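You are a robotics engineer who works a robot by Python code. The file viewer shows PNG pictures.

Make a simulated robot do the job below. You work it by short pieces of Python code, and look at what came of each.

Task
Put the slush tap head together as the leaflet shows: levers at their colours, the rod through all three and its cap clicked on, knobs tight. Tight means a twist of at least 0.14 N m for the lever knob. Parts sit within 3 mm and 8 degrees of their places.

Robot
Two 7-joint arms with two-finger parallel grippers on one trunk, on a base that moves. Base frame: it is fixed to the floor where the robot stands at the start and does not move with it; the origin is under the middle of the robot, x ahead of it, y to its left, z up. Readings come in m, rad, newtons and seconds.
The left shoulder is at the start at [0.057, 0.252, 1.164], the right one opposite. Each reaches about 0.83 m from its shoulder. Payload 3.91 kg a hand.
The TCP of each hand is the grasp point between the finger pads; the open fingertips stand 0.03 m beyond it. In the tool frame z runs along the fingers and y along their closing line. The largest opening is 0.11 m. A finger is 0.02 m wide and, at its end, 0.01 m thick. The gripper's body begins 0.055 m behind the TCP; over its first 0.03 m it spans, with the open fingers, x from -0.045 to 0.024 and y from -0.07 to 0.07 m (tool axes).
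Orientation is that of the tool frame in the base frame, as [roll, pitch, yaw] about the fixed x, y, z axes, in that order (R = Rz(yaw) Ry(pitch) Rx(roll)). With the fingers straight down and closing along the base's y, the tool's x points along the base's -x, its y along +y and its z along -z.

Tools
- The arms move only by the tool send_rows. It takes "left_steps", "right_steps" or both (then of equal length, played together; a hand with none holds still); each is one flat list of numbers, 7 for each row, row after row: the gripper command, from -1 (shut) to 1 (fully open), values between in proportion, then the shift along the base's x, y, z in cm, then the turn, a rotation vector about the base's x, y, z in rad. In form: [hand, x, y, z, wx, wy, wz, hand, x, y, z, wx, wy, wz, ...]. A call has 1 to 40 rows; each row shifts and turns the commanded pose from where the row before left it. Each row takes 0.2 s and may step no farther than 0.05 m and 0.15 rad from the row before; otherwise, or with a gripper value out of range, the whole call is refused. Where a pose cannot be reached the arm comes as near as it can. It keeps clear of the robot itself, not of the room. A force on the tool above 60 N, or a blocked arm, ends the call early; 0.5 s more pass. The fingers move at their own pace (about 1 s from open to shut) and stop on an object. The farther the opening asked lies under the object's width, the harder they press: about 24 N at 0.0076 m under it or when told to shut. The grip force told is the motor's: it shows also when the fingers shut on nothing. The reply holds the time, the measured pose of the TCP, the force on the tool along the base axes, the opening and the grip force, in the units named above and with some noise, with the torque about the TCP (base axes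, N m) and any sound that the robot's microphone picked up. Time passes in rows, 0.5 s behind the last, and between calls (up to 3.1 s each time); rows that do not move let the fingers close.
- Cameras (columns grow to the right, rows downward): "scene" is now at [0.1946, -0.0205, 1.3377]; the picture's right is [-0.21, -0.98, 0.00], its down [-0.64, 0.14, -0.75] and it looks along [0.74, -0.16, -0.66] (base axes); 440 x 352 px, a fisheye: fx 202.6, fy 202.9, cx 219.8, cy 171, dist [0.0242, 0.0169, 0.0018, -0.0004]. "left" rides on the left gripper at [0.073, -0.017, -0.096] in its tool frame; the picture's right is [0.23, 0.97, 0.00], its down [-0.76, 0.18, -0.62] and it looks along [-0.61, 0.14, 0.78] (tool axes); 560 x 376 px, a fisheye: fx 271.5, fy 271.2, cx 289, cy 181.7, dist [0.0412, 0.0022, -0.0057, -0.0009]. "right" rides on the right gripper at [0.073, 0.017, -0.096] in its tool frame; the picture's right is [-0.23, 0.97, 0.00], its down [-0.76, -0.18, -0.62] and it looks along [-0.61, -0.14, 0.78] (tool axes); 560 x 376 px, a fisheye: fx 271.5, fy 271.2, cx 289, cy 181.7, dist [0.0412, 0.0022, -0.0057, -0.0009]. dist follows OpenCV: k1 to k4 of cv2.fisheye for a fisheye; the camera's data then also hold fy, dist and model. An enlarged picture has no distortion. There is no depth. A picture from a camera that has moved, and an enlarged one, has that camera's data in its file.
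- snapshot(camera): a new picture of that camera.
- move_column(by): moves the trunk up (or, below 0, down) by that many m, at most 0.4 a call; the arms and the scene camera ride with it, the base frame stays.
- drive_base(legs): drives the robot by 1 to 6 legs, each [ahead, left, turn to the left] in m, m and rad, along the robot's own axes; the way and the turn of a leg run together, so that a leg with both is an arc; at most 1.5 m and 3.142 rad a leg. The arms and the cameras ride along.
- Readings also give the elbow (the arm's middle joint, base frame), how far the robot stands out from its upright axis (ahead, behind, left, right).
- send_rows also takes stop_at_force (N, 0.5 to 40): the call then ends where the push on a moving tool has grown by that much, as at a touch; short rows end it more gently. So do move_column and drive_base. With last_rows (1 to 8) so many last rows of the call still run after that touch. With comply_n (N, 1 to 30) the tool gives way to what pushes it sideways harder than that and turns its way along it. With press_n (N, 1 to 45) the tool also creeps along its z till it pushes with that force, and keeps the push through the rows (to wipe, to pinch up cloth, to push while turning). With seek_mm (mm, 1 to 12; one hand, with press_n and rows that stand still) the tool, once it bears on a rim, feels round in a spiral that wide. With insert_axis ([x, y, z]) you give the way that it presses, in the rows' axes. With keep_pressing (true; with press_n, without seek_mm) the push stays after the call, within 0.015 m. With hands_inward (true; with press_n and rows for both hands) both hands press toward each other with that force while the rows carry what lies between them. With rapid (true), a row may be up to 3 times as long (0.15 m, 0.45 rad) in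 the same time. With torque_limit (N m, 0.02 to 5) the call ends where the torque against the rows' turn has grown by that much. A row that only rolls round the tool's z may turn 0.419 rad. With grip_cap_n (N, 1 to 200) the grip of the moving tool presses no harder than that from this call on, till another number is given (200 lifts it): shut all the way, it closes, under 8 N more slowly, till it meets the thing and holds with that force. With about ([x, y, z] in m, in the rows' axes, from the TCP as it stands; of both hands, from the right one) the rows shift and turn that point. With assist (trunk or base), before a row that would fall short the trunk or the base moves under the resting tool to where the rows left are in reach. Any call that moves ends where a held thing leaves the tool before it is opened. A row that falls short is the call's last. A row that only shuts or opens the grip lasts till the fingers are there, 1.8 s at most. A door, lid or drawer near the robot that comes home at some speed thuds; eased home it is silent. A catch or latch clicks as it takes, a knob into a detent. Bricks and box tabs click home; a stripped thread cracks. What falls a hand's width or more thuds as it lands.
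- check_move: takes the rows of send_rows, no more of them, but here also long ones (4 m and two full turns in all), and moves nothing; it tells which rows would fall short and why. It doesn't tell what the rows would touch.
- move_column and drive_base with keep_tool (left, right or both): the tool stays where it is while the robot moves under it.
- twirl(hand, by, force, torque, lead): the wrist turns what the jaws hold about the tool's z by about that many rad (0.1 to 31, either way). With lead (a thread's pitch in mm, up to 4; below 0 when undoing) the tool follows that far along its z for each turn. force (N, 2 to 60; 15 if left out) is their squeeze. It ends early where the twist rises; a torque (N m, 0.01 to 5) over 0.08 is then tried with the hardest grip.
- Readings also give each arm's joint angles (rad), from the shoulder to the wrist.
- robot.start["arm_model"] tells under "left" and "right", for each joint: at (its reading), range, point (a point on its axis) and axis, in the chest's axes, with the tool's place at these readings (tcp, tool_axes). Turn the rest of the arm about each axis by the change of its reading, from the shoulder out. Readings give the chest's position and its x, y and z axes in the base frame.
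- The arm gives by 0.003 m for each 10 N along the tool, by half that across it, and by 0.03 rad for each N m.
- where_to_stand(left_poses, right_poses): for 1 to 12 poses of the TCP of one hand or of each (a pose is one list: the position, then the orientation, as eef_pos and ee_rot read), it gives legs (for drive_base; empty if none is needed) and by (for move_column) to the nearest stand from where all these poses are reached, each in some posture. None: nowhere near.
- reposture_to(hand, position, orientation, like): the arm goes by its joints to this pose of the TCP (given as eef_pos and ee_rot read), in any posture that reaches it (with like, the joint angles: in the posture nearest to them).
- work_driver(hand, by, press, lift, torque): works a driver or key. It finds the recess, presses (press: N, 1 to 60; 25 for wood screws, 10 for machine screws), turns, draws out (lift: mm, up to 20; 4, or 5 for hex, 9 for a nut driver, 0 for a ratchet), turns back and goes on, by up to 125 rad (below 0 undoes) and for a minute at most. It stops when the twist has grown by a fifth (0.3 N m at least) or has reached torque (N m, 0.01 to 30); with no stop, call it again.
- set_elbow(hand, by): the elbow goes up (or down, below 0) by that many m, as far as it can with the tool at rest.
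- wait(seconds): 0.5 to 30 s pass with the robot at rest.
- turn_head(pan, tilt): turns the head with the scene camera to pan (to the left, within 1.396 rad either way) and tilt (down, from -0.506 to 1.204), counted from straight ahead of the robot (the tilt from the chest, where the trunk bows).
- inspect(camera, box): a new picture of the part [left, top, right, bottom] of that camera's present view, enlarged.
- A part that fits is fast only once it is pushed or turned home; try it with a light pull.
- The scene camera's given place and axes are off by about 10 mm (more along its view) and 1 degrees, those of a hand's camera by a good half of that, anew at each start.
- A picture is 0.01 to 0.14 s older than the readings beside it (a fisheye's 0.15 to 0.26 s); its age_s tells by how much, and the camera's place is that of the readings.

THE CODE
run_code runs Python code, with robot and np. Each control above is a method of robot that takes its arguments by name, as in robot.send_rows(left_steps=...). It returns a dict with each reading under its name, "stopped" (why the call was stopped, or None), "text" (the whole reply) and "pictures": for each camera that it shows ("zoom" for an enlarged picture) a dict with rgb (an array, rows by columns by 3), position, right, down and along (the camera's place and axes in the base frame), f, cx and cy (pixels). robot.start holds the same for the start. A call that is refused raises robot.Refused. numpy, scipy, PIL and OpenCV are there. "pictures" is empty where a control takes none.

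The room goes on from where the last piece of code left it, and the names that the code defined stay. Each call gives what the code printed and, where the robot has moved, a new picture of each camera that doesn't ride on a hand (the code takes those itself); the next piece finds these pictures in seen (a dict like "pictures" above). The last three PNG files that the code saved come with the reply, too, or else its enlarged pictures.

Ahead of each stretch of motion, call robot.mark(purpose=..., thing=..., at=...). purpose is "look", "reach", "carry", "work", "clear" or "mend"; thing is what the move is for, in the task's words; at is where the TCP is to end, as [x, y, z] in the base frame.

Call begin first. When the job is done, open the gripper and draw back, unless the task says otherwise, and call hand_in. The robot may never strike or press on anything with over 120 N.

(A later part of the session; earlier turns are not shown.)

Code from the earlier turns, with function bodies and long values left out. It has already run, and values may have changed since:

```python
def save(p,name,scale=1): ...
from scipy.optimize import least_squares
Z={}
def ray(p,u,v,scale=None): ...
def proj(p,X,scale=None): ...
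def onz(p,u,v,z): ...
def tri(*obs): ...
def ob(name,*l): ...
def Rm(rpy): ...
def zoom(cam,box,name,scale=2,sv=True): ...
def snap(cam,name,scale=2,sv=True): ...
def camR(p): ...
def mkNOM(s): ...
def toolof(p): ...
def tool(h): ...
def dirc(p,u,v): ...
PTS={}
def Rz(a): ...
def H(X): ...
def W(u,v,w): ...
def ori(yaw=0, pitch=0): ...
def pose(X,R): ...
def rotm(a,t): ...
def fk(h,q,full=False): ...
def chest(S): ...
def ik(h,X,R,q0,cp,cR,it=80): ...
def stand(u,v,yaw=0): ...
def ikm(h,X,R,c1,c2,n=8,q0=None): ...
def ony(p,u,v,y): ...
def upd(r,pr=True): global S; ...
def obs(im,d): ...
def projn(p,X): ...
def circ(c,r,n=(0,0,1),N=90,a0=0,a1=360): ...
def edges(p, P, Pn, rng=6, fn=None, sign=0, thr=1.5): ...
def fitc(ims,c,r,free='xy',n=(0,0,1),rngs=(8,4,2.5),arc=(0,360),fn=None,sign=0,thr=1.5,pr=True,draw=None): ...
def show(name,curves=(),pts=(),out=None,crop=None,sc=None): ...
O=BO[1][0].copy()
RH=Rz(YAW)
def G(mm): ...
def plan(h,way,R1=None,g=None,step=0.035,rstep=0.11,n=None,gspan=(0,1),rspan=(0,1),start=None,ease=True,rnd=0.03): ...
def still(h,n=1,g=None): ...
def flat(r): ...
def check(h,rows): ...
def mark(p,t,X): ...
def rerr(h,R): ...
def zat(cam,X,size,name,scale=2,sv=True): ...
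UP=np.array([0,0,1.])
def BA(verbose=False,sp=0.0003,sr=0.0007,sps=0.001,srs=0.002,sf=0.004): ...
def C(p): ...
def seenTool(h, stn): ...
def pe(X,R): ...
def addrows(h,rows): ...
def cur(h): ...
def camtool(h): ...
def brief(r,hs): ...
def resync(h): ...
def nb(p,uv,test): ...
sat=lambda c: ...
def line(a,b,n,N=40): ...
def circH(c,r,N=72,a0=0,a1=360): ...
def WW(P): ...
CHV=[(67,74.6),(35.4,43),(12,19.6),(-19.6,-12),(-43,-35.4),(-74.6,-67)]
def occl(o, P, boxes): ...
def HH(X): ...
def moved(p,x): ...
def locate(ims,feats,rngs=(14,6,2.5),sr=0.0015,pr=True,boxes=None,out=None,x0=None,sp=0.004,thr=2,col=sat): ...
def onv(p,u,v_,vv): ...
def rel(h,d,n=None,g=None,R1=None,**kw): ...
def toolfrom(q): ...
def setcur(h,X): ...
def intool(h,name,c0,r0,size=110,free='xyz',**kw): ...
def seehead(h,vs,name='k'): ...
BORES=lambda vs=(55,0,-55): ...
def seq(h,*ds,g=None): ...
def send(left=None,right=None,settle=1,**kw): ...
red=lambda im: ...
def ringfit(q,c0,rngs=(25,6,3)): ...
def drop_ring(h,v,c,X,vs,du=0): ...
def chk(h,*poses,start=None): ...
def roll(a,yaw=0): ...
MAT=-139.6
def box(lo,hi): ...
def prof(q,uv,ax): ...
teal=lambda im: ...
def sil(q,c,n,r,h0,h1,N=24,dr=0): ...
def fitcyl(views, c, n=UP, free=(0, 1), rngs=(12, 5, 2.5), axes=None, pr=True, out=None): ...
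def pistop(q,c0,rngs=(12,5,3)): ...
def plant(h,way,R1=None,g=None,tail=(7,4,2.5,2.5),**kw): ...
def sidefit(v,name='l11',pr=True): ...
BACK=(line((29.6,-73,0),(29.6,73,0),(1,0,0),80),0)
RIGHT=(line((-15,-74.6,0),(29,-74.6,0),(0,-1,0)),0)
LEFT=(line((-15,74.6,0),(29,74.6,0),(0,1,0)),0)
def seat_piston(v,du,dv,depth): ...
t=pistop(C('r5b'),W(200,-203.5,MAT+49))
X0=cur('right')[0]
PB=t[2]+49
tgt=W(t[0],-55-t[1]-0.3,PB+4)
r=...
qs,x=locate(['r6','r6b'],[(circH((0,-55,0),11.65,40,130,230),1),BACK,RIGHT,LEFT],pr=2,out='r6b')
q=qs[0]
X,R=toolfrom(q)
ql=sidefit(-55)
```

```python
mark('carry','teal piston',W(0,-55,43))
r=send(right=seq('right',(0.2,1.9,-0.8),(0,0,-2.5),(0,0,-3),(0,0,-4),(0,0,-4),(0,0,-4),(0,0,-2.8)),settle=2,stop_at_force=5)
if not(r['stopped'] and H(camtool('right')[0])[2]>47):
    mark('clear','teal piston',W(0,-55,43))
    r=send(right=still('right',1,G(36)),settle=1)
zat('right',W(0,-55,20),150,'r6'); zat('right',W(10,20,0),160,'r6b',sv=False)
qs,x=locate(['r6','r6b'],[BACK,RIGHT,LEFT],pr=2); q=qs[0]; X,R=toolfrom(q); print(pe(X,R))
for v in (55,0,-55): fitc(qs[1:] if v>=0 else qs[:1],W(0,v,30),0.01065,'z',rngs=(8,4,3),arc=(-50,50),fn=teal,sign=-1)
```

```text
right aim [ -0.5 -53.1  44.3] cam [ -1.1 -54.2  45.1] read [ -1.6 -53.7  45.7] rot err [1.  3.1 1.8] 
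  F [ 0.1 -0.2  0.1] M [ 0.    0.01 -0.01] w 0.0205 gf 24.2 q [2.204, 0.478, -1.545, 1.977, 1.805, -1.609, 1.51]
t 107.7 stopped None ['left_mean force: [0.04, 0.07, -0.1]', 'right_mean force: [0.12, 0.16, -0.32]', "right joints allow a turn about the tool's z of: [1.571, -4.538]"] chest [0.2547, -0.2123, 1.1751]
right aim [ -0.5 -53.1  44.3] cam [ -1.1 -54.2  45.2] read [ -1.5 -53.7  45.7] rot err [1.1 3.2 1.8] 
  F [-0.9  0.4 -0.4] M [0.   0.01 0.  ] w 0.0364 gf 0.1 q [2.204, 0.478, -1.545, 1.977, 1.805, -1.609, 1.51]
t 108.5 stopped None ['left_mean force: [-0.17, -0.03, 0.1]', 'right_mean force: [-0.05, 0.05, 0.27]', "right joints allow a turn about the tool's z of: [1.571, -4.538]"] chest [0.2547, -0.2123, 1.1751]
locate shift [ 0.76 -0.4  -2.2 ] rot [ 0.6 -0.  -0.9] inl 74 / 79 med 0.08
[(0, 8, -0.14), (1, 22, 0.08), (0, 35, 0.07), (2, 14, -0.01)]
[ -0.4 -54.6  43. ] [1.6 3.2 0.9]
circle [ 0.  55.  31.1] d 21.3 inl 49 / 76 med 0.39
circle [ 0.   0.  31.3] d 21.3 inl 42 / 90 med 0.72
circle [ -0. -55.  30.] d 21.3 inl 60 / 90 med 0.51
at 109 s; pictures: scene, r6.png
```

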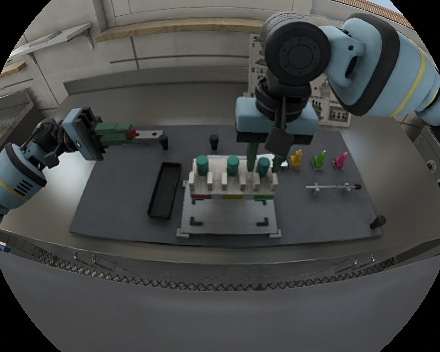

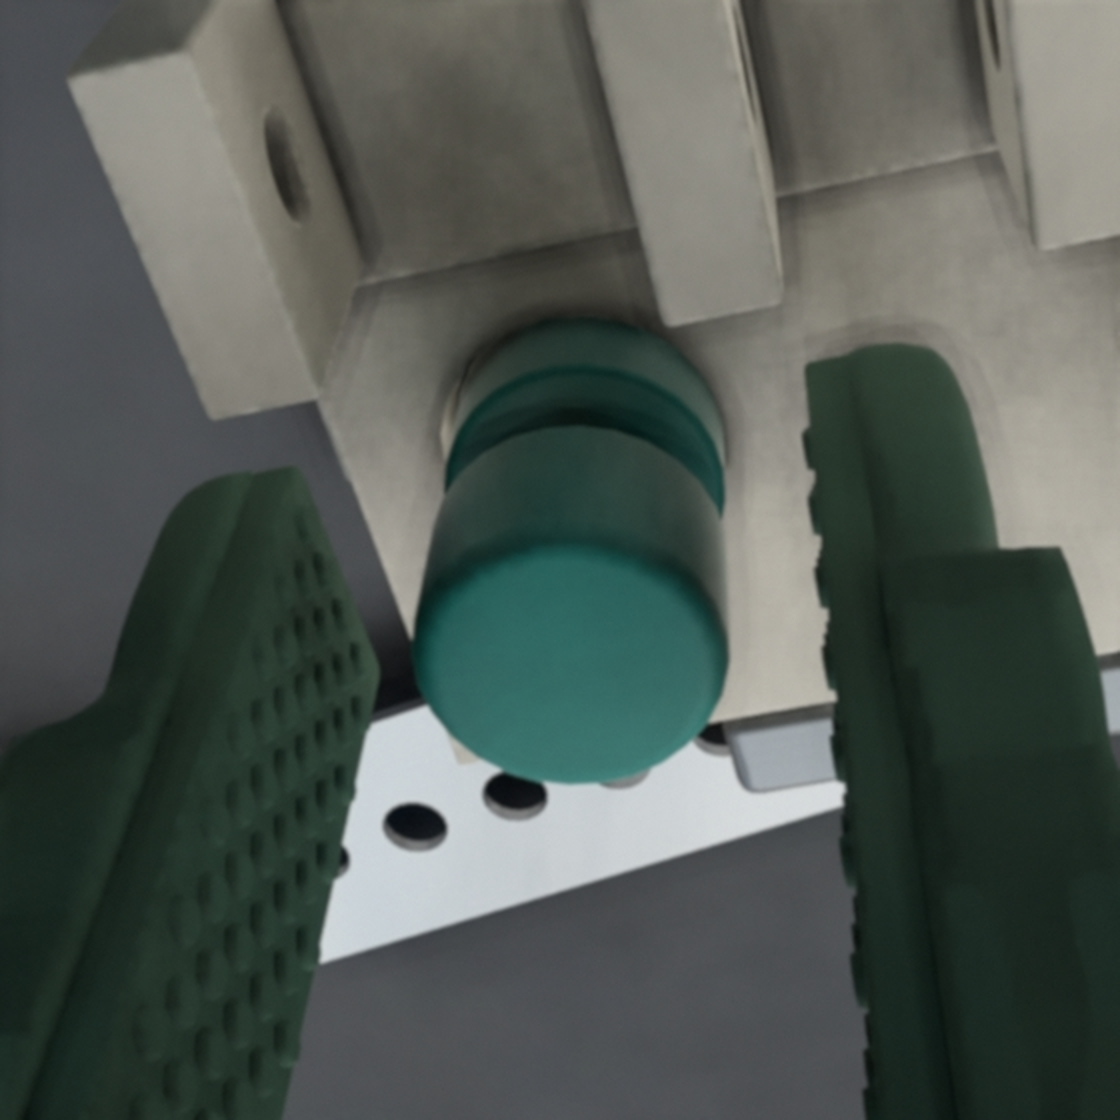

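```python
setcur('right',X)
q=C('r7')
def oh(q,uv,w): return HH(onz(q,*uv,O[2]+w/1000)).round(1)
for n,uv,w in (('stud',(415,371),-72.5),('hubFL',(527,196),-127.5),('hubBL',(567,421),-127.5),('hubFR',(340,252),-127.5),('toeL',(559,563),-125.3),('toeR',(461,587),-125.3),('toerootL',(537,430),-125.3),('toerootR',(428,463),-125.3),('postFL',(488,240),-83),('postFR',(325,285),-83),('postBR',(378,475),-83),('postBL',(524,435),-83),('nestFL',(558,135),-131),('nestFR',(298,214),-131),('nestBL',(606,447),-131),('nestBR',(380,505),-131)): print(n,oh(q,uv,w))
# heights by triangulation
print('stud',H(tri((q,415,371),(C('r1_lev'),857,730),(C('l10'),330,363))[0]),'toe',H(tri((q,559,563),(C('l10'),655,660))[0]),H(tri((q,461,587),(C('l10'),627,608))[0]),'nest',H(tri((q,558,135),(C('l10'),845,381))[0]))
zat('left',W(-32,74,12),70,'l12',sv=False); ql=sidefit(55); xl_=None
F=[(line((29.6,74.6,-3),(29.6,74.6,-30),(1,0,0)),0),(line((29.6,-70,0),(29.6,74,0),(1,0,0)),0),(line((14,74.6,0),(29,74.6,0),(0,1,0)),0)]
_,XL=locate(['l11b'],F,boxes=[],rngs=(25,10,4,2.5),sp=0.0015,col=lambda c:(c.max(1)-c.min(1))>0.3*c.max(1)+10,x0=np.r_[RH@[0.0005,0,-0.003],0,0,0])
q2=moved(C('l12'),XL)
c,rr=fitc([q2],W(-32,74.6,13),0.004,'xyzr',n=RH[:,1],rngs=(6,3),thr=0.7) if False else (W(-32,74.6,13),0.004)
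show(q2,[circ(c,rr,RH[:,1]),WW(line((-50,74.6,2),(-18,74.6,2),(0,0,1))[0])],out='l12')
save(Z['r7b'],'r7b.png',2)
```

```text
stud [ 130.4 -189.2  -72.5]
hubFL [ 120.  -178.8 -127.5]
hubBL [ 142.  -178.7 -127.5]
hubFR [ 120.  -200.8 -127.5]
toeL [ 157.4 -182.9 -125.3]
toeR [ 157.5 -196.5 -125.3]
toerootL [ 141.9 -182.5 -125.3]
toerootR [ 142.4 -196.7 -125.3]
postFL [ 123.9 -182.4  -83. ]
postFR [ 123.7 -195.9  -83. ]
postBR [ 137.5 -195.9  -83. ]
postBL [ 137.4 -182.6  -83. ]
nestFL [ 115.5 -174.3 -131. ]
nestFR [ 115.5 -204.9 -131. ]
nestBL [ 146.3 -174.3 -131. ]
nestBR [ 146.3 -205.1 -131. ]
stud [ 130.4 -189.5  -72.1] toe [ 156.8 -183.  -124.1] [ 156.2 -196.4 -123. ] nest [ 115.2 -174.4 -129.5]
locate shift [-0.02  0.47 -1.64] rot [ 1.  -0.  -1.4] inl 120 / 120 med 0.06
locate shift [-0.02  0.47 -1.64] rot [ 1.  -0.  -1.4] inl 120 / 120 med 0.06
at 109 s; pictures: l12.png, r7b.png
```

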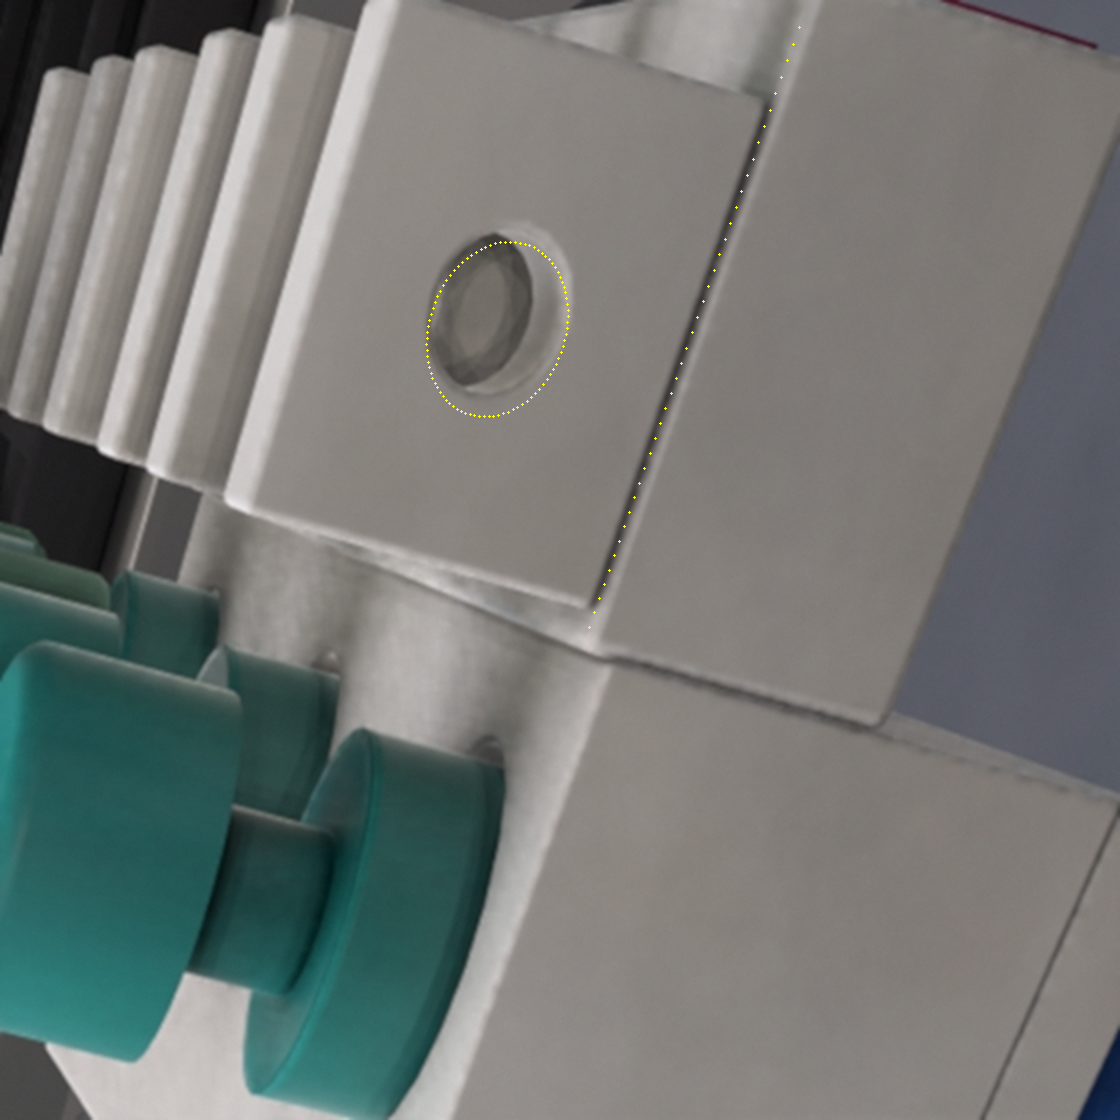

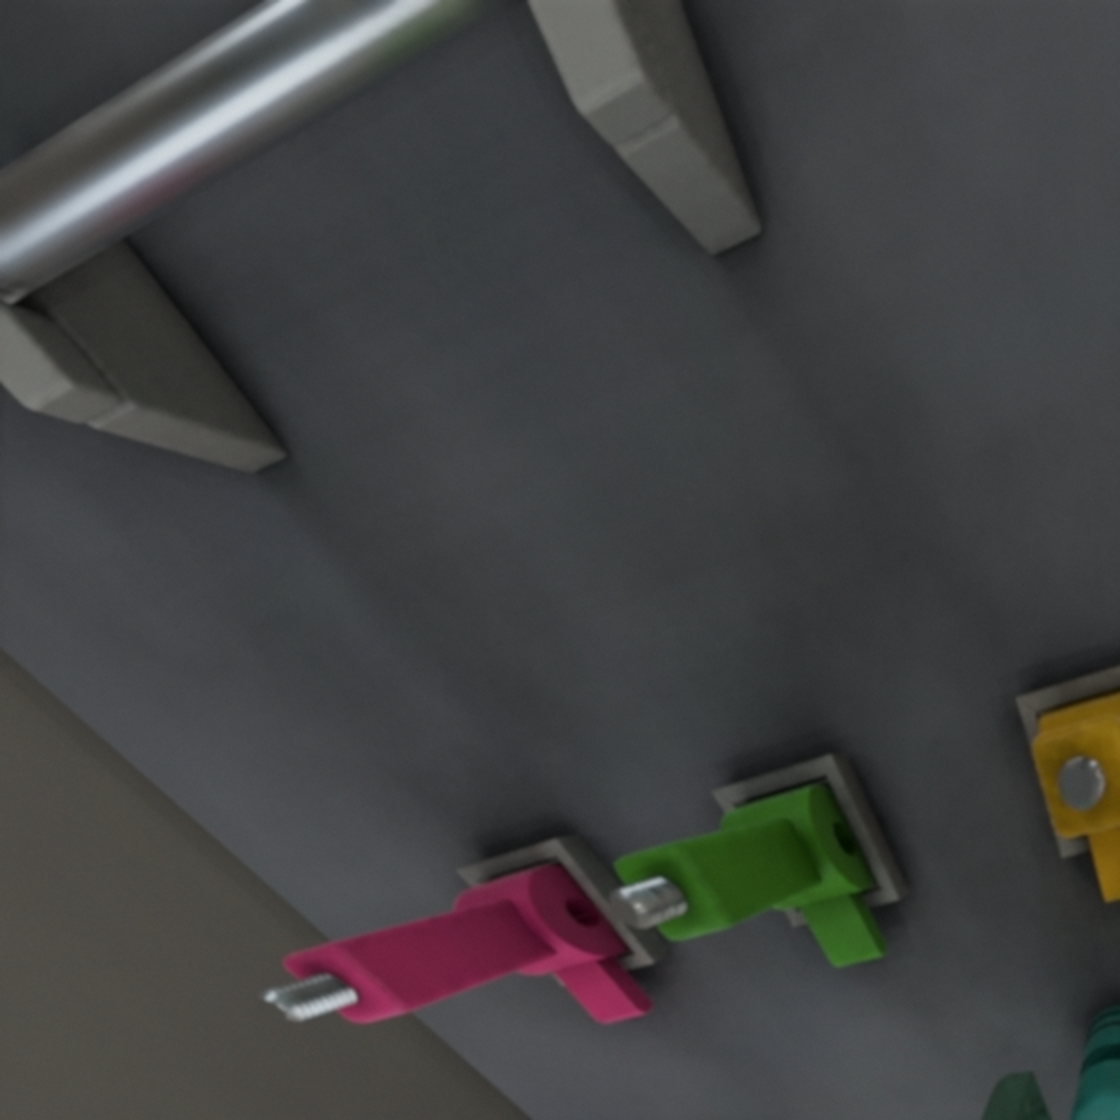

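```python
tgt=W(130,-339.6,-82.0)
mark('reach','pink lever',tgt)
rows=plant('right',[W(0,-55,85),W(120,-320,30),tgt+UP*0.07,tgt],None,G(30),rnd=0.04,step=0.045,tail=(7,3))
r=send(right=rows,settle=2)
zat('right',W(130,-339.6,-100),170,'r8')
```

```text
right aim [ 130.  -339.6  -82. ] cam [ 129.1 -338.8  -79.8] read [ 130.4 -338.6  -80. ] rot err [-0.2  3.2  2.3] 
  F [-0.  -0.1  0. ] M [-0.01 -0.01  0.01] w 0.0303 gf 0.1 q [1.967, 0.972, -1.66, 1.581, 1.562, -1.471, 0.616]
t 111.8 stopped None ['left_mean force: [0.01, -0.03, 0.13]', 'right_mean force: [-0.14, -0.11, -0.21]', "right joints allow a turn about the tool's z of: [2.269, -3.491]"] chest [0.2547, -0.2123, 1.1751]
at 112 s; pictures: scene, r8.png
```

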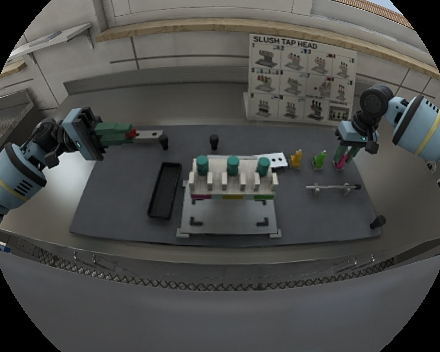

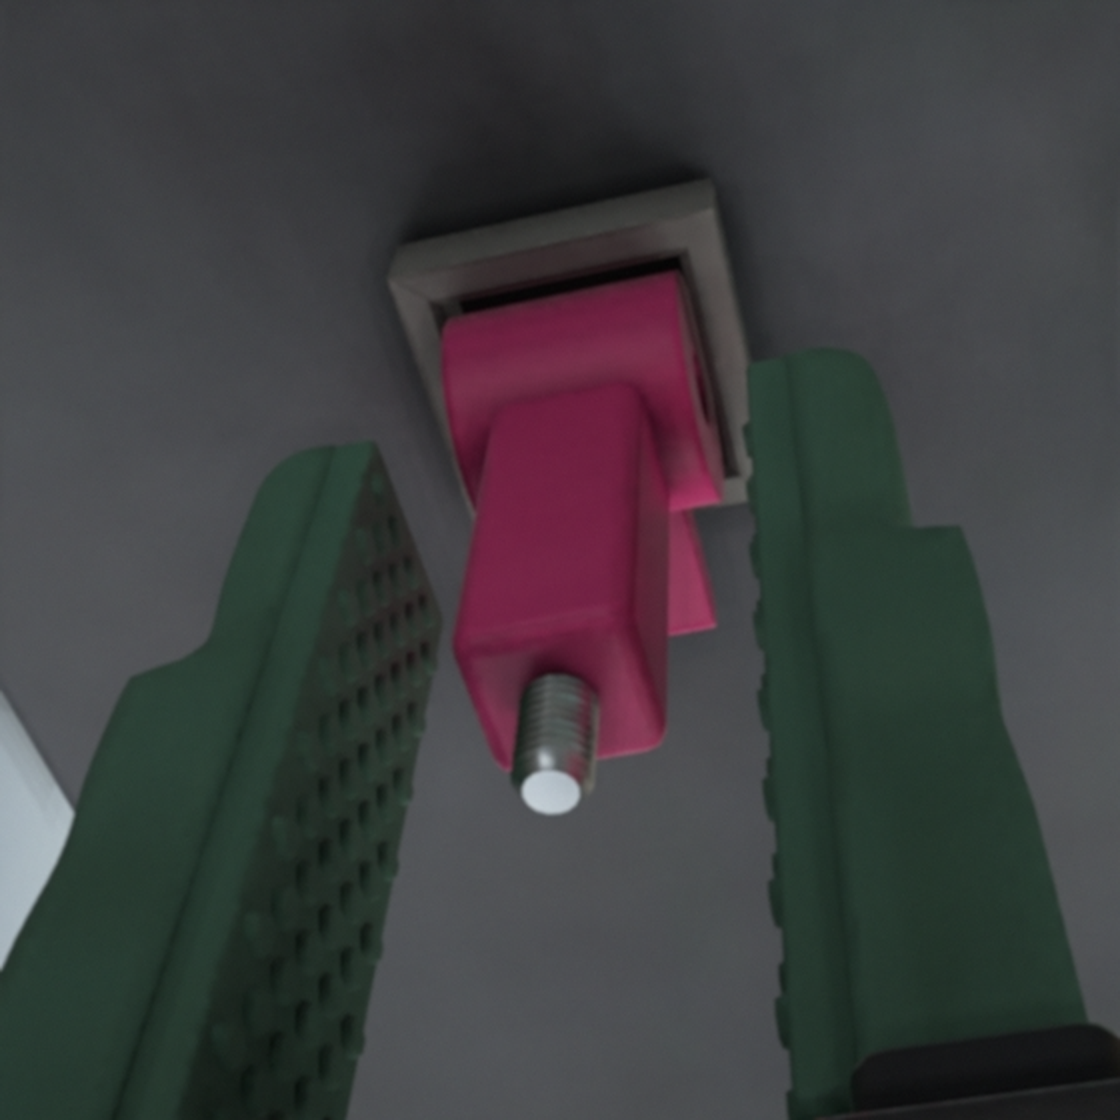

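```python
q=C('r8'); X,R=toolfrom(q)
for n,uv,w in (('stud',(551,792),-72.4),('hubFL',(678,271),-126.5+11*np.sin(np.radians(-20))*-1*0-3.7),('hubFR',(444,320),-130.2),('hubBL',(722,499),-121.6),('toeL',(716,626),-124),('postBL',(668,740),-82.8),('postFR',(452,652),-82.8)): print(n,oh(q,uv,w))
print('stud tri',H(tri((q,551,792),(C('r1_lev'),293,823),(C('s1_lev'),659,346),(C('r7b'),284,1003))[0]))
def hubsil(q,c,N=20):
    return sil(q,c,RH[:,1],0.011,-0.009,0.009,N)
pink=lambda im:im[...,0]-im[...,1]
c,n=fitcyl([(q,[(11,-9,9,(0,)),(11,-9,9,(1,))],pink,-1)],W(130,-339.6,-126.5),n=RH[:,1],axes=(RH[:,0],UP),free=(0,2),rngs=(8,4,2.5),out=['a'])
print(pe(X,R))
```

```text
stud [ 129.3 -339.7  -72.4]
hubFL [ 118.7 -328.5 -130.2]
hubFR [ 118.7 -351.2 -130.2]
hubBL [ 138.4 -328.6 -121.6]
toeL [ 154.7 -332.4 -124. ]
postBL [ 134.9 -332.7  -82.8]
postFR [ 123.4 -346.3  -82.8]
stud tri [ 130.6 -340.2  -74.2]
cyl [ 128.94 -339.6  -126.5 ] axis [  -5.4 1000.     0. ] dr 0.0 [(7, 0.53), (24, 0.08)]
[ 129.1 -338.8  -79.8] [-0.2  3.2  2.3]
at 112 s; pictures: a.png
```

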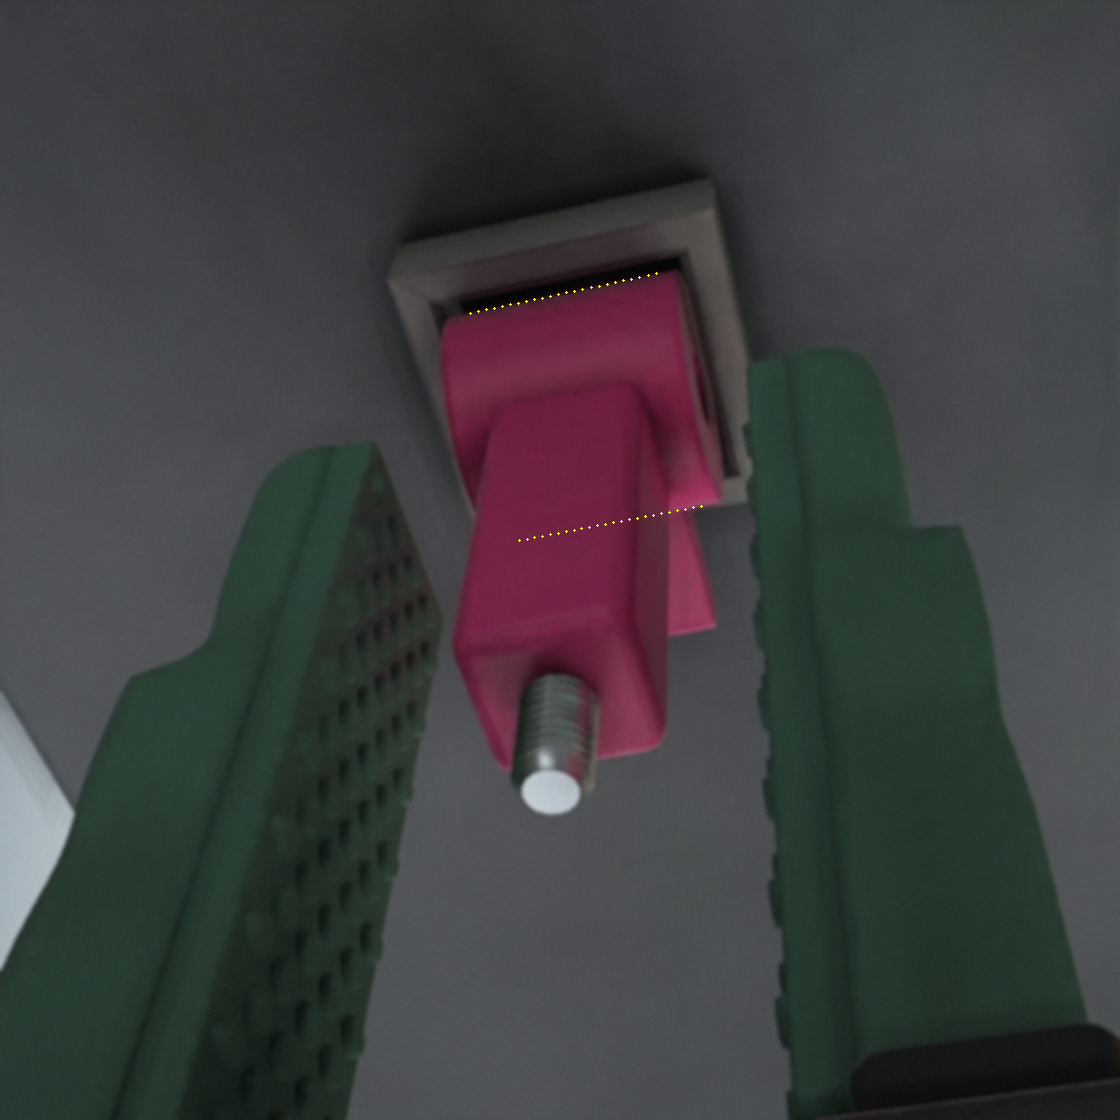

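```python
r=send(right=np.vstack([seq('right',(0,-1.05,0)),still('right',1,-1)]),settle=0)
assert r['right_grip_width']>0.011
zat('right',W(130,-339.6,-100),170,'r8b',sv=False); q=C('r8b'); X,R=toolfrom(q)
c,n=fitcyl([(q,[(11,-9,9,(1,))],pink,-1)],W(129,-339.8,-126.5),n=RH[:,1],axes=(RH[:,0],UP),free=(0,2),rngs=(8,4,2.5))
t=R.T@(c-X)*1000; print('hub in tool',t); t[1]=0
X0=cur('right')[0]
tgt=W(-41+t[0],55,t[2]+11+26.5)
mark('carry','pink lever',tgt)
rows=plant('right',[X0+UP*0.075,W(20,-130,108),W(-41+t[0],55,112),tgt],None,rnd=0.04,step=0.045); check('right',rows)
r=send(right=rows,settle=2)
zat('right',W(-35,55,35),190,'r9'); zat('left',W(-30,55,30),130,'l13')
```

```text
right aim [ 130.  -340.7  -82. ] cam [ 129.3 -339.4  -80. ] read [ 128.9 -340.1  -80.2] rot err [ 0.6  2.7 -1. ] 
  F [-0.4 -0.3 -0.1] M [0.   0.   0.01] w 0.0135 gf 24.4 q [1.967, 0.974, -1.658, 1.581, 1.562, -1.471, 0.613]
t 112.5 stopped None ["right joints allow a turn about the tool's z of: [2.269, -3.491]"] chest [0.2547, -0.2123, 1.1751]
cyl [ 129.23 -339.8  -126.5 ] axis [  -2. 1000.    0.] dr 0.0 [(24, -0.03)]
hub in tool [-0.0223 -0.4252 46.4511]
every row is in reach
right aim [-41.  55.  84.] cam [-41.8  56.9  85. ] read [-39.7  56.6  85.3] rot err [0.3 2.5 1.2] 
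  F [-0.2  0.5 -0.2] M [0.   0.01 0.02] w 0.0135 gf 24.4 q [2.327, 0.148, -1.508, 1.808, 1.923, -1.599, 1.679]
t 116.6 stopped None ['left_mean force: [-0.54, -0.59, -0.12]', 'right_mean force: [-0.09, 0.24, -0.25]', "right joints allow a turn about the tool's z of: [1.571, -4.712]"] chest [0.2556, -0.2119, 1.1723]
at 117 s; pictures: scene, r9.png, l13.png
```

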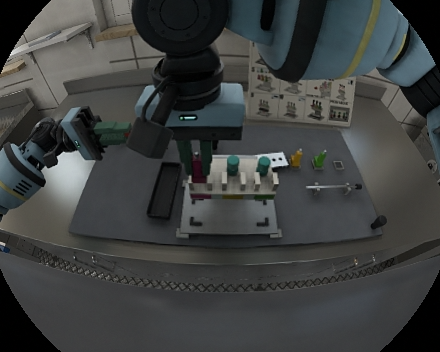

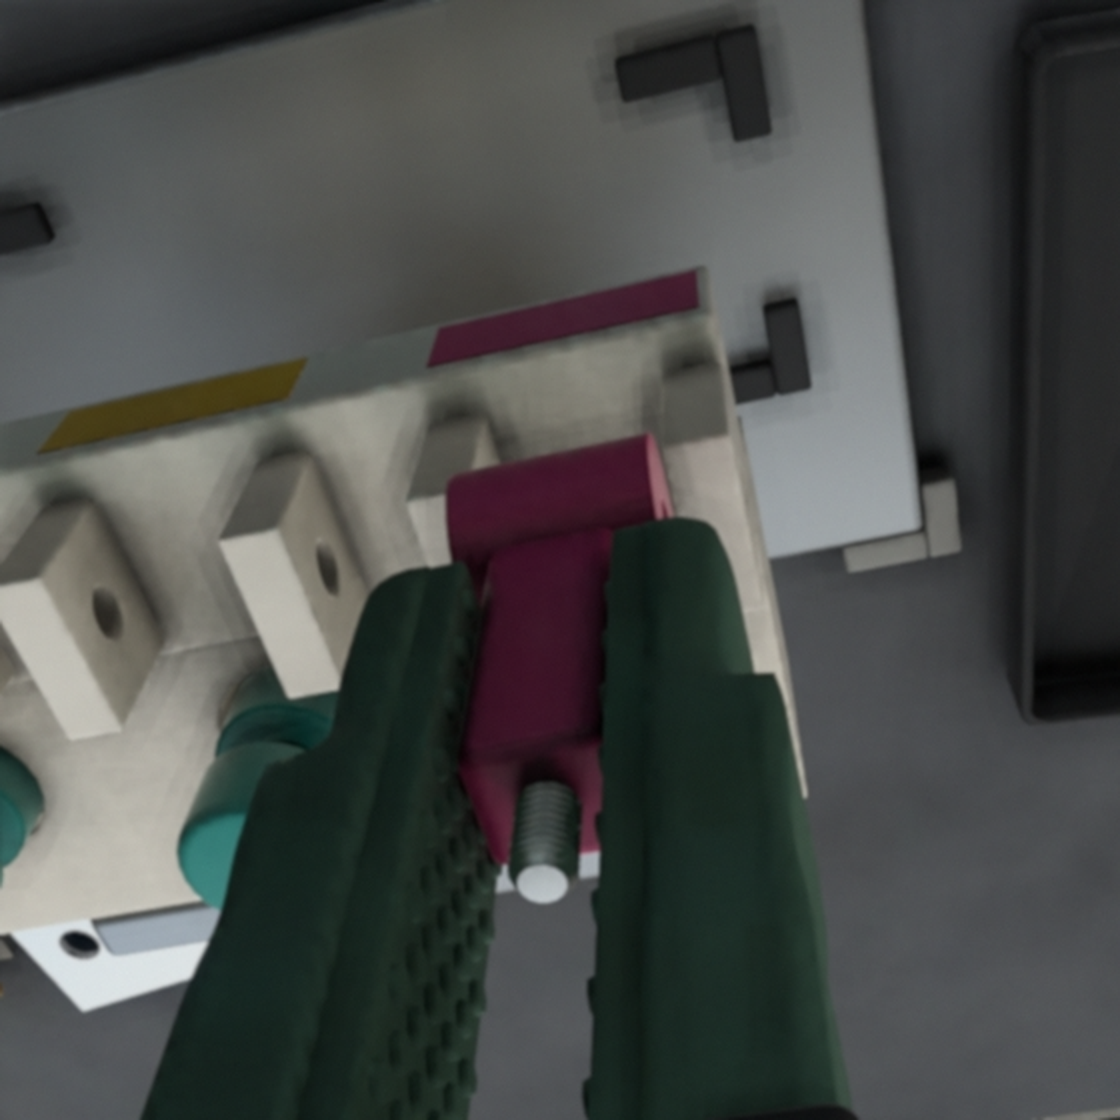

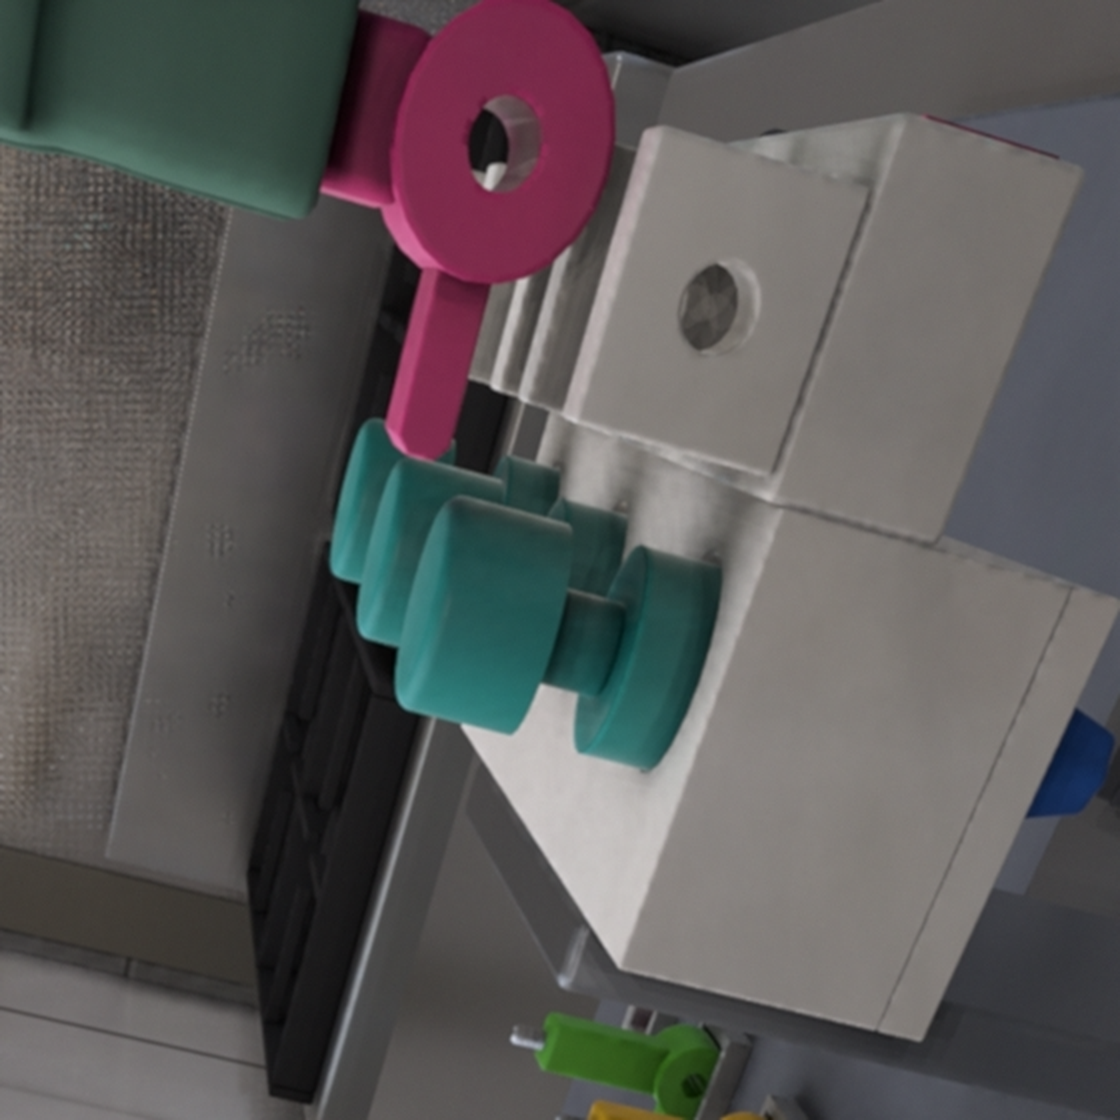

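```python
BA(['pTL','pBL','yTL','yBR','gTR','gBR','c1FL','c1BR','c3FR','c4BL','c6FR','hBL','hBR','hole3'],sp=0.001,sr=0.0015,sps=0.001,sf=0.003) if False else None
for k in ['pTL','pBL','pTR','yTL','yBR','gTL','gTR','gBR','c1FL','c1BR','c3FR','c4BL','c6FR','hBL','hBR','hole3']: print(k,H(PTS[k]))
def LAB(vs=(55,0,-55),u=-50.3,wt=-1.6,wb=-14.5):
    F=[]
    for v in vs:
        F+=[(line((u,v-18,wt),(u,v+18,wt),(0,0,1),16),0),(line((u,v-18,wb),(u,v+18,wb),(0,0,-1),16),0),(line((u,v-18,wb),(u,v-18,wt),(0,-1,0),12),0),(line((u,v+18,wb),(u,v+18,wt),(0,1,0),12),0)]
    return F
def CHK(idx=range(6),w=23.7):
    F=[]
    for i in idx:
        a,b=CHV[i]
        F+=[(line((-44,a,w),(-20.3,a,w),(0,-1,0),12),0),(line((-44,b,w),(-20.3,b,w),(0,1,0),12),0),(line((-44,a,w),(-44,b,w),(-1,0,0),8),0),(line((-20.3,a,w),(-20.3,b,w),(1,0,0),8),0)]
    return F
dark=lambda c:(c[:,1]>c[:,0]+8)&(c[:,1]>c[:,2]+4)&(c.max(1)<100)
zat('right',W(-35,-20,10),170,'r9b',sv=False)
qs,x=locate(['r9b','r9'],LAB()+CHK((2,3,4,5))+[BACK],pr=2,boxes=[],col=dark,out='a',rngs=(8,4,2.5)); q=qs[1]; X,R=toolfrom(q); print(pe(X,R))
for n,uv,w in (('hubFL',(650,434),34),('hubFR',(450,478),34),('stud',(542,883),91.5),('c1FR',(667,444),23.7),('c2FR',(409,499),23.7)): print(n,oh(q,uv,w))
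ql=moved(C('l13'),XL)
def hubside(q,c0,rngs=(14,5,2.5),fn=None):
    # circle in the plane v=const: free u,w
    c=np.array(c0); 
    for rg in rngs:
        Es=[(rr,edges(q,circ(c,rr,RH[:,1]),circ(c,rr+1e-4,RH[:,1]),rg,fn,0)) for rr in (0.011,0.00375)]
        def f(y):
            cc=c+RH[:,0]*y[0]+UP*y[1]; return np.concatenate([((projn(q,circ(cc,rr,RH[:,1]))-e)*nr).sum(1)[ok] for rr,(e,nr,ok) in Es])
        y=least_squares(f,[0,0],loss='cauchy',f_scale=0.7,x_scale=1e-3).x; c=c+RH[:,0]*y[0]+UP*y[1]
    print('hub',HH(c).round(2),np.median(np.abs(f([0,0]))).round(2)); return c
c=hubside(ql,W(-42,66.5,38))
for n,uv in dict(toe_top_root=(438,272),toe_top_end=(405,425),toe_bot_root=(489,285),toe_bot_end=(452,440),toe_end=(425,459)).items(): print(n,onv(ql,*uv,62.5).round(1))
show(ql,[circ(c,0.011,RH[:,1]),circ(c,0.00375,RH[:,1])],out='b')
```

```text
pTL [-50.2  73.   -0.4]
pBL [-51.   73.2 -13.2]
pTR [-50.3  37.2  -0.4]
yTL [-50.1  18.1  -0.4]
yBR [-51.1 -17.8 -13.3]
gTL [-50.  -36.7  -0.4]
gTR [-50.  -72.9  -0.4]
gBR [-50.9 -72.8 -13.2]
c1FL [-44.1  74.5  24.6]
c1BR [-20.3  67.2  24.6]
c3FR [-43.9  12.   24.6]
c4BL [-20.1 -11.8  24.6]
c6FR [-43.9 -74.3  24.6]
hBL [29.6 74.5  1. ]
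hBR [ 29.6 -74.6   1. ]
hole3 [-32.1  19.6  14.3]
locate shift [ 1.23 -1.32 -0.86] rot [-0.8  0.1 -1. ] inl 298 / 435 med 0.36
[(0, 5, -0.19), (1, 5, -1.39), (2, 12, 0.04), (4, 16, -0.57), (5, 16, -2.01), (6, 12, -0.19), (7, 12, 0.2), (12, 9, -0.58), (13, 10, 0.34), (14, 8, -0.33), (16, 12, 0.61), (17, 12, -1.45), (18, 8, -0.14), (19, 8, 0.07), (20, 11, -0.82), (21, 12, 0.04), (22, 8, 0.03), (23, 3, -0.36), (24, 12, 0.03), (25, 12, -1.04), (26, 8, 0.07), (27, 8, -0.39), (28, 20, -0.18), (0, 16, -0.29), (1, 16, -1.67), (2, 12, 0.13), (3, 12, -0.3), (4, 16, -0.57), (5, 16, -2.07), (6, 12, -0.17), (7, 12, 0.2), (12, 9, -0.59), (13, 12, 0.34), (14, 8, -0.23), (16, 9, 0.75), (17, 12, -1.36), (18, 5, -0.09), (19, 8, 0.12), (28, 21, -0.27)]
[-40.5  55.7  84.1] [-0.5  2.6  0.2]
hubFL [-50.7  66.8  34. ]
hubFR [-50.4  44.4  34. ]
stud [-40.1  55.5  91.5]
c1FR [-44.5  67.5  23.7]
c2FR [-44.3  36.3  23.7]
hub [-40.59  66.5   37.44] 0.3
toe_top_root [-29.6  62.5  40.3]
toe_top_end [-16.2  62.5  39.8]
toe_bot_root [-29.7  62.5  34.7]
toe_bot_end [-16.   62.5  34.4]
toe_end [-13.8  62.5  36.8]
at 117 s; pictures: a.png, b.png
```

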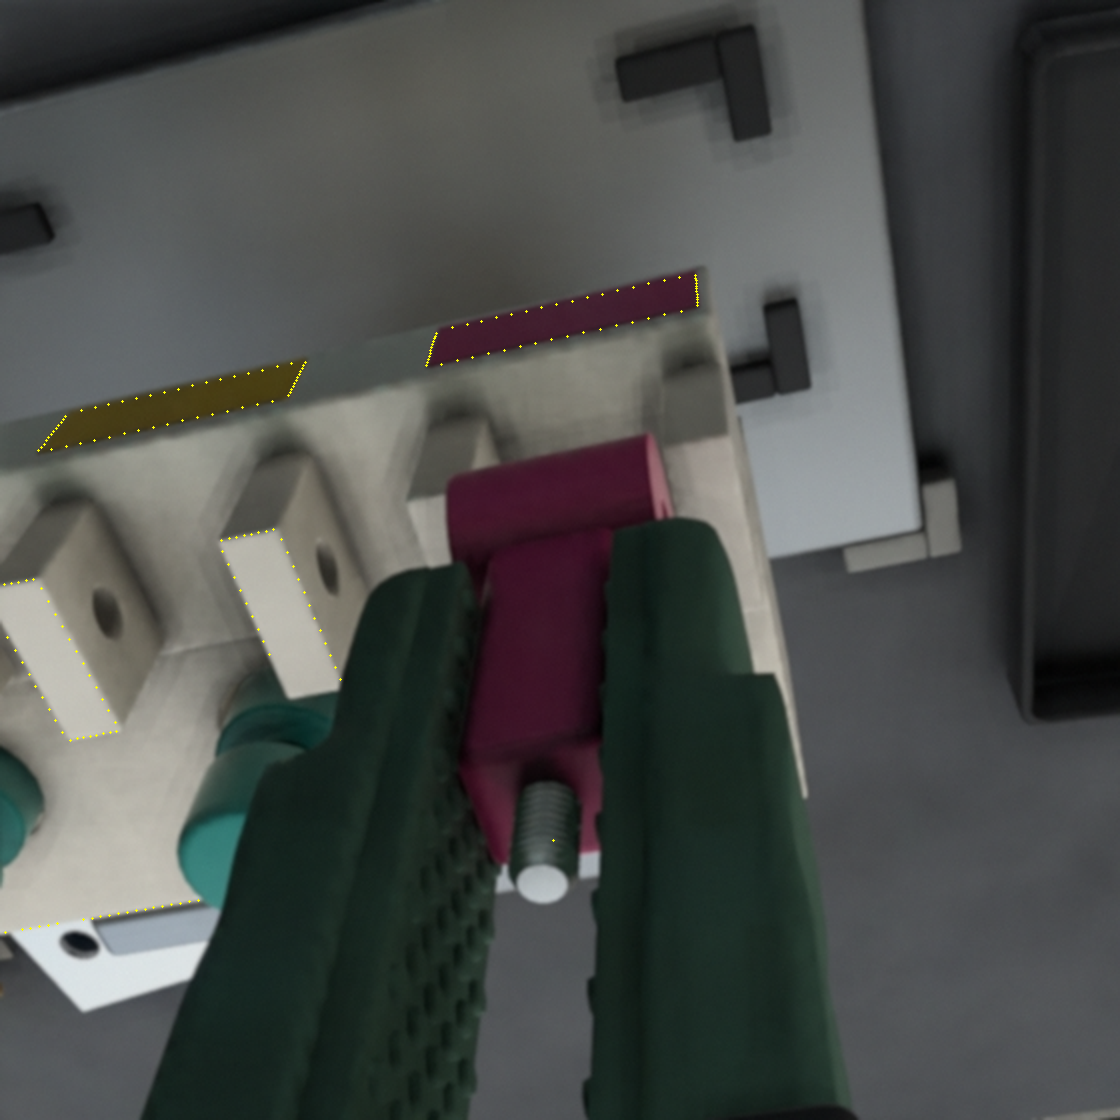

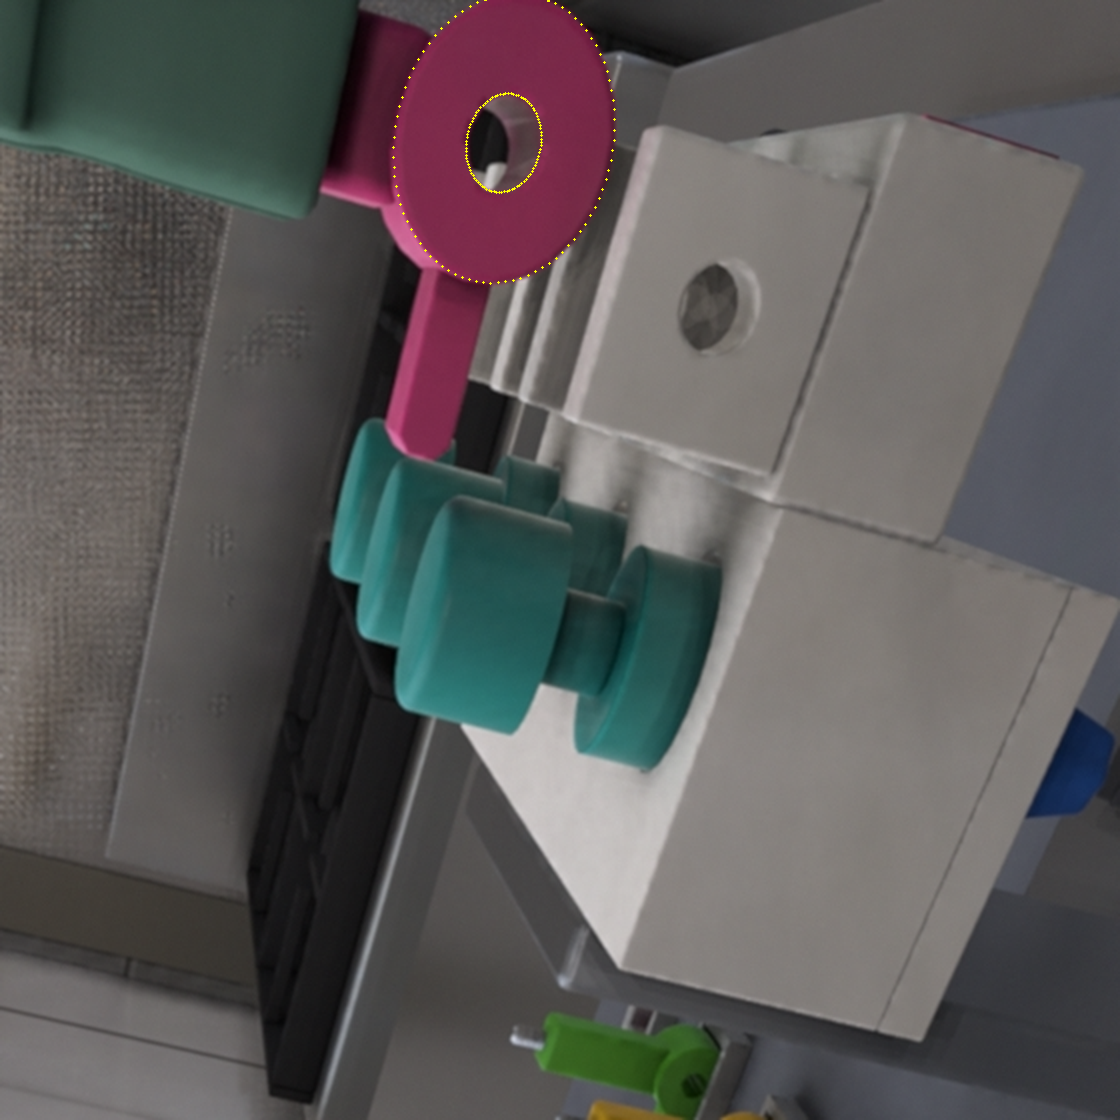

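```python
mark('carry','pink lever',W(-41,55,60))
r=send(right=seq('right',(-0.8,-0.4,-2.2),(0,0,-3),(0,0,-4),(0,0,-5),(0,0,-4),(0,0,-3),(0,0,-2.4)),settle=2,stop_at_force=3)
def leverlook(v,name='l13'):
    zat('left',W(-25,v,15),100,name)
    ql=sidefit(v,pr=False)
    F=[(line((29.6,74.6,-3),(29.6,74.6,-30),(1,0,0)),0),(line((29.6,-70,0),(29.6,74,0),(1,0,0)),0),(line((14,74.6,0),(29,74.6,0),(0,1,0)),0)]
    _,xl=locate(['l11b'],F,boxes=[],rngs=(25,10,4,2.5),sp=0.0015,col=lambda c:(c.max(1)-c.min(1))>0.3*c.max(1)+10,x0=XL)
    return moved(C(name),xl)
def rightlook(v,u=-35,w=15,out=None):
    zat('right',W(u,v,w),190,'r9',sv=out is None); ims=['r9']
    for k,vv in enumerate((v-75,v+75)):
        if abs(vv)<90: zat('right',W(-35,vv,5),170,'r9b%d'%k,sv=False); ims=['r9b%d'%k]+ims
    qs,x=locate(ims,LAB(u=-50.5,wb=-15)+CHK([i for i in range(6) if abs(np.mean(CHV[i])-v)>25])+[BACK],boxes=[],col=dark,out=out,rngs=(8,4,2.5)); X,R=toolfrom(qs[-1]); print('tool',pe(X,R)); return qs[-1],X,R
q,X,R=rightlook(55); print('hub by tool',HH(X+R@t/1000))
ql=leverlook(55)
```

```text
right aim [-41.8  54.6  60.4] cam [-42.4  54.6  62. ] read [-41.4  55.4  64.1] rot err [-0.4  3.  -0.3] 
  F [-0.3 -0.7  0. ] M [ 0.01 -0.01 -0.01] w 0.0135 gf 24.0 q [2.271, 0.154, -1.55, 1.845, 1.871, -1.557, 1.696]
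t 118.6 stopped None ['left_mean force: [-0.37, 0.29, 0.04]', 'right_mean force: [0.0, -0.03, -0.05]', "right joints allow a turn about the tool's z of: [1.571, -4.712]"] chest [0.2538, -0.212, 1.1785]
locate shift [ 0.08  0.01 -1.4 ] rot [-0.7 -0.1  0.4] inl 231 / 387 med 0.42
tool [-42.3  54.7  60.6] [-1.1  2.9  0.1]
hub by tool [-42.4396  54.639   14.1509]
locate shift [-0.06  0.48 -1.69] rot [ 1.  -0.1 -1.4] inl 120 / 120 med 0.06
at 119 s; pictures: scene, r9.png, l13.png
```

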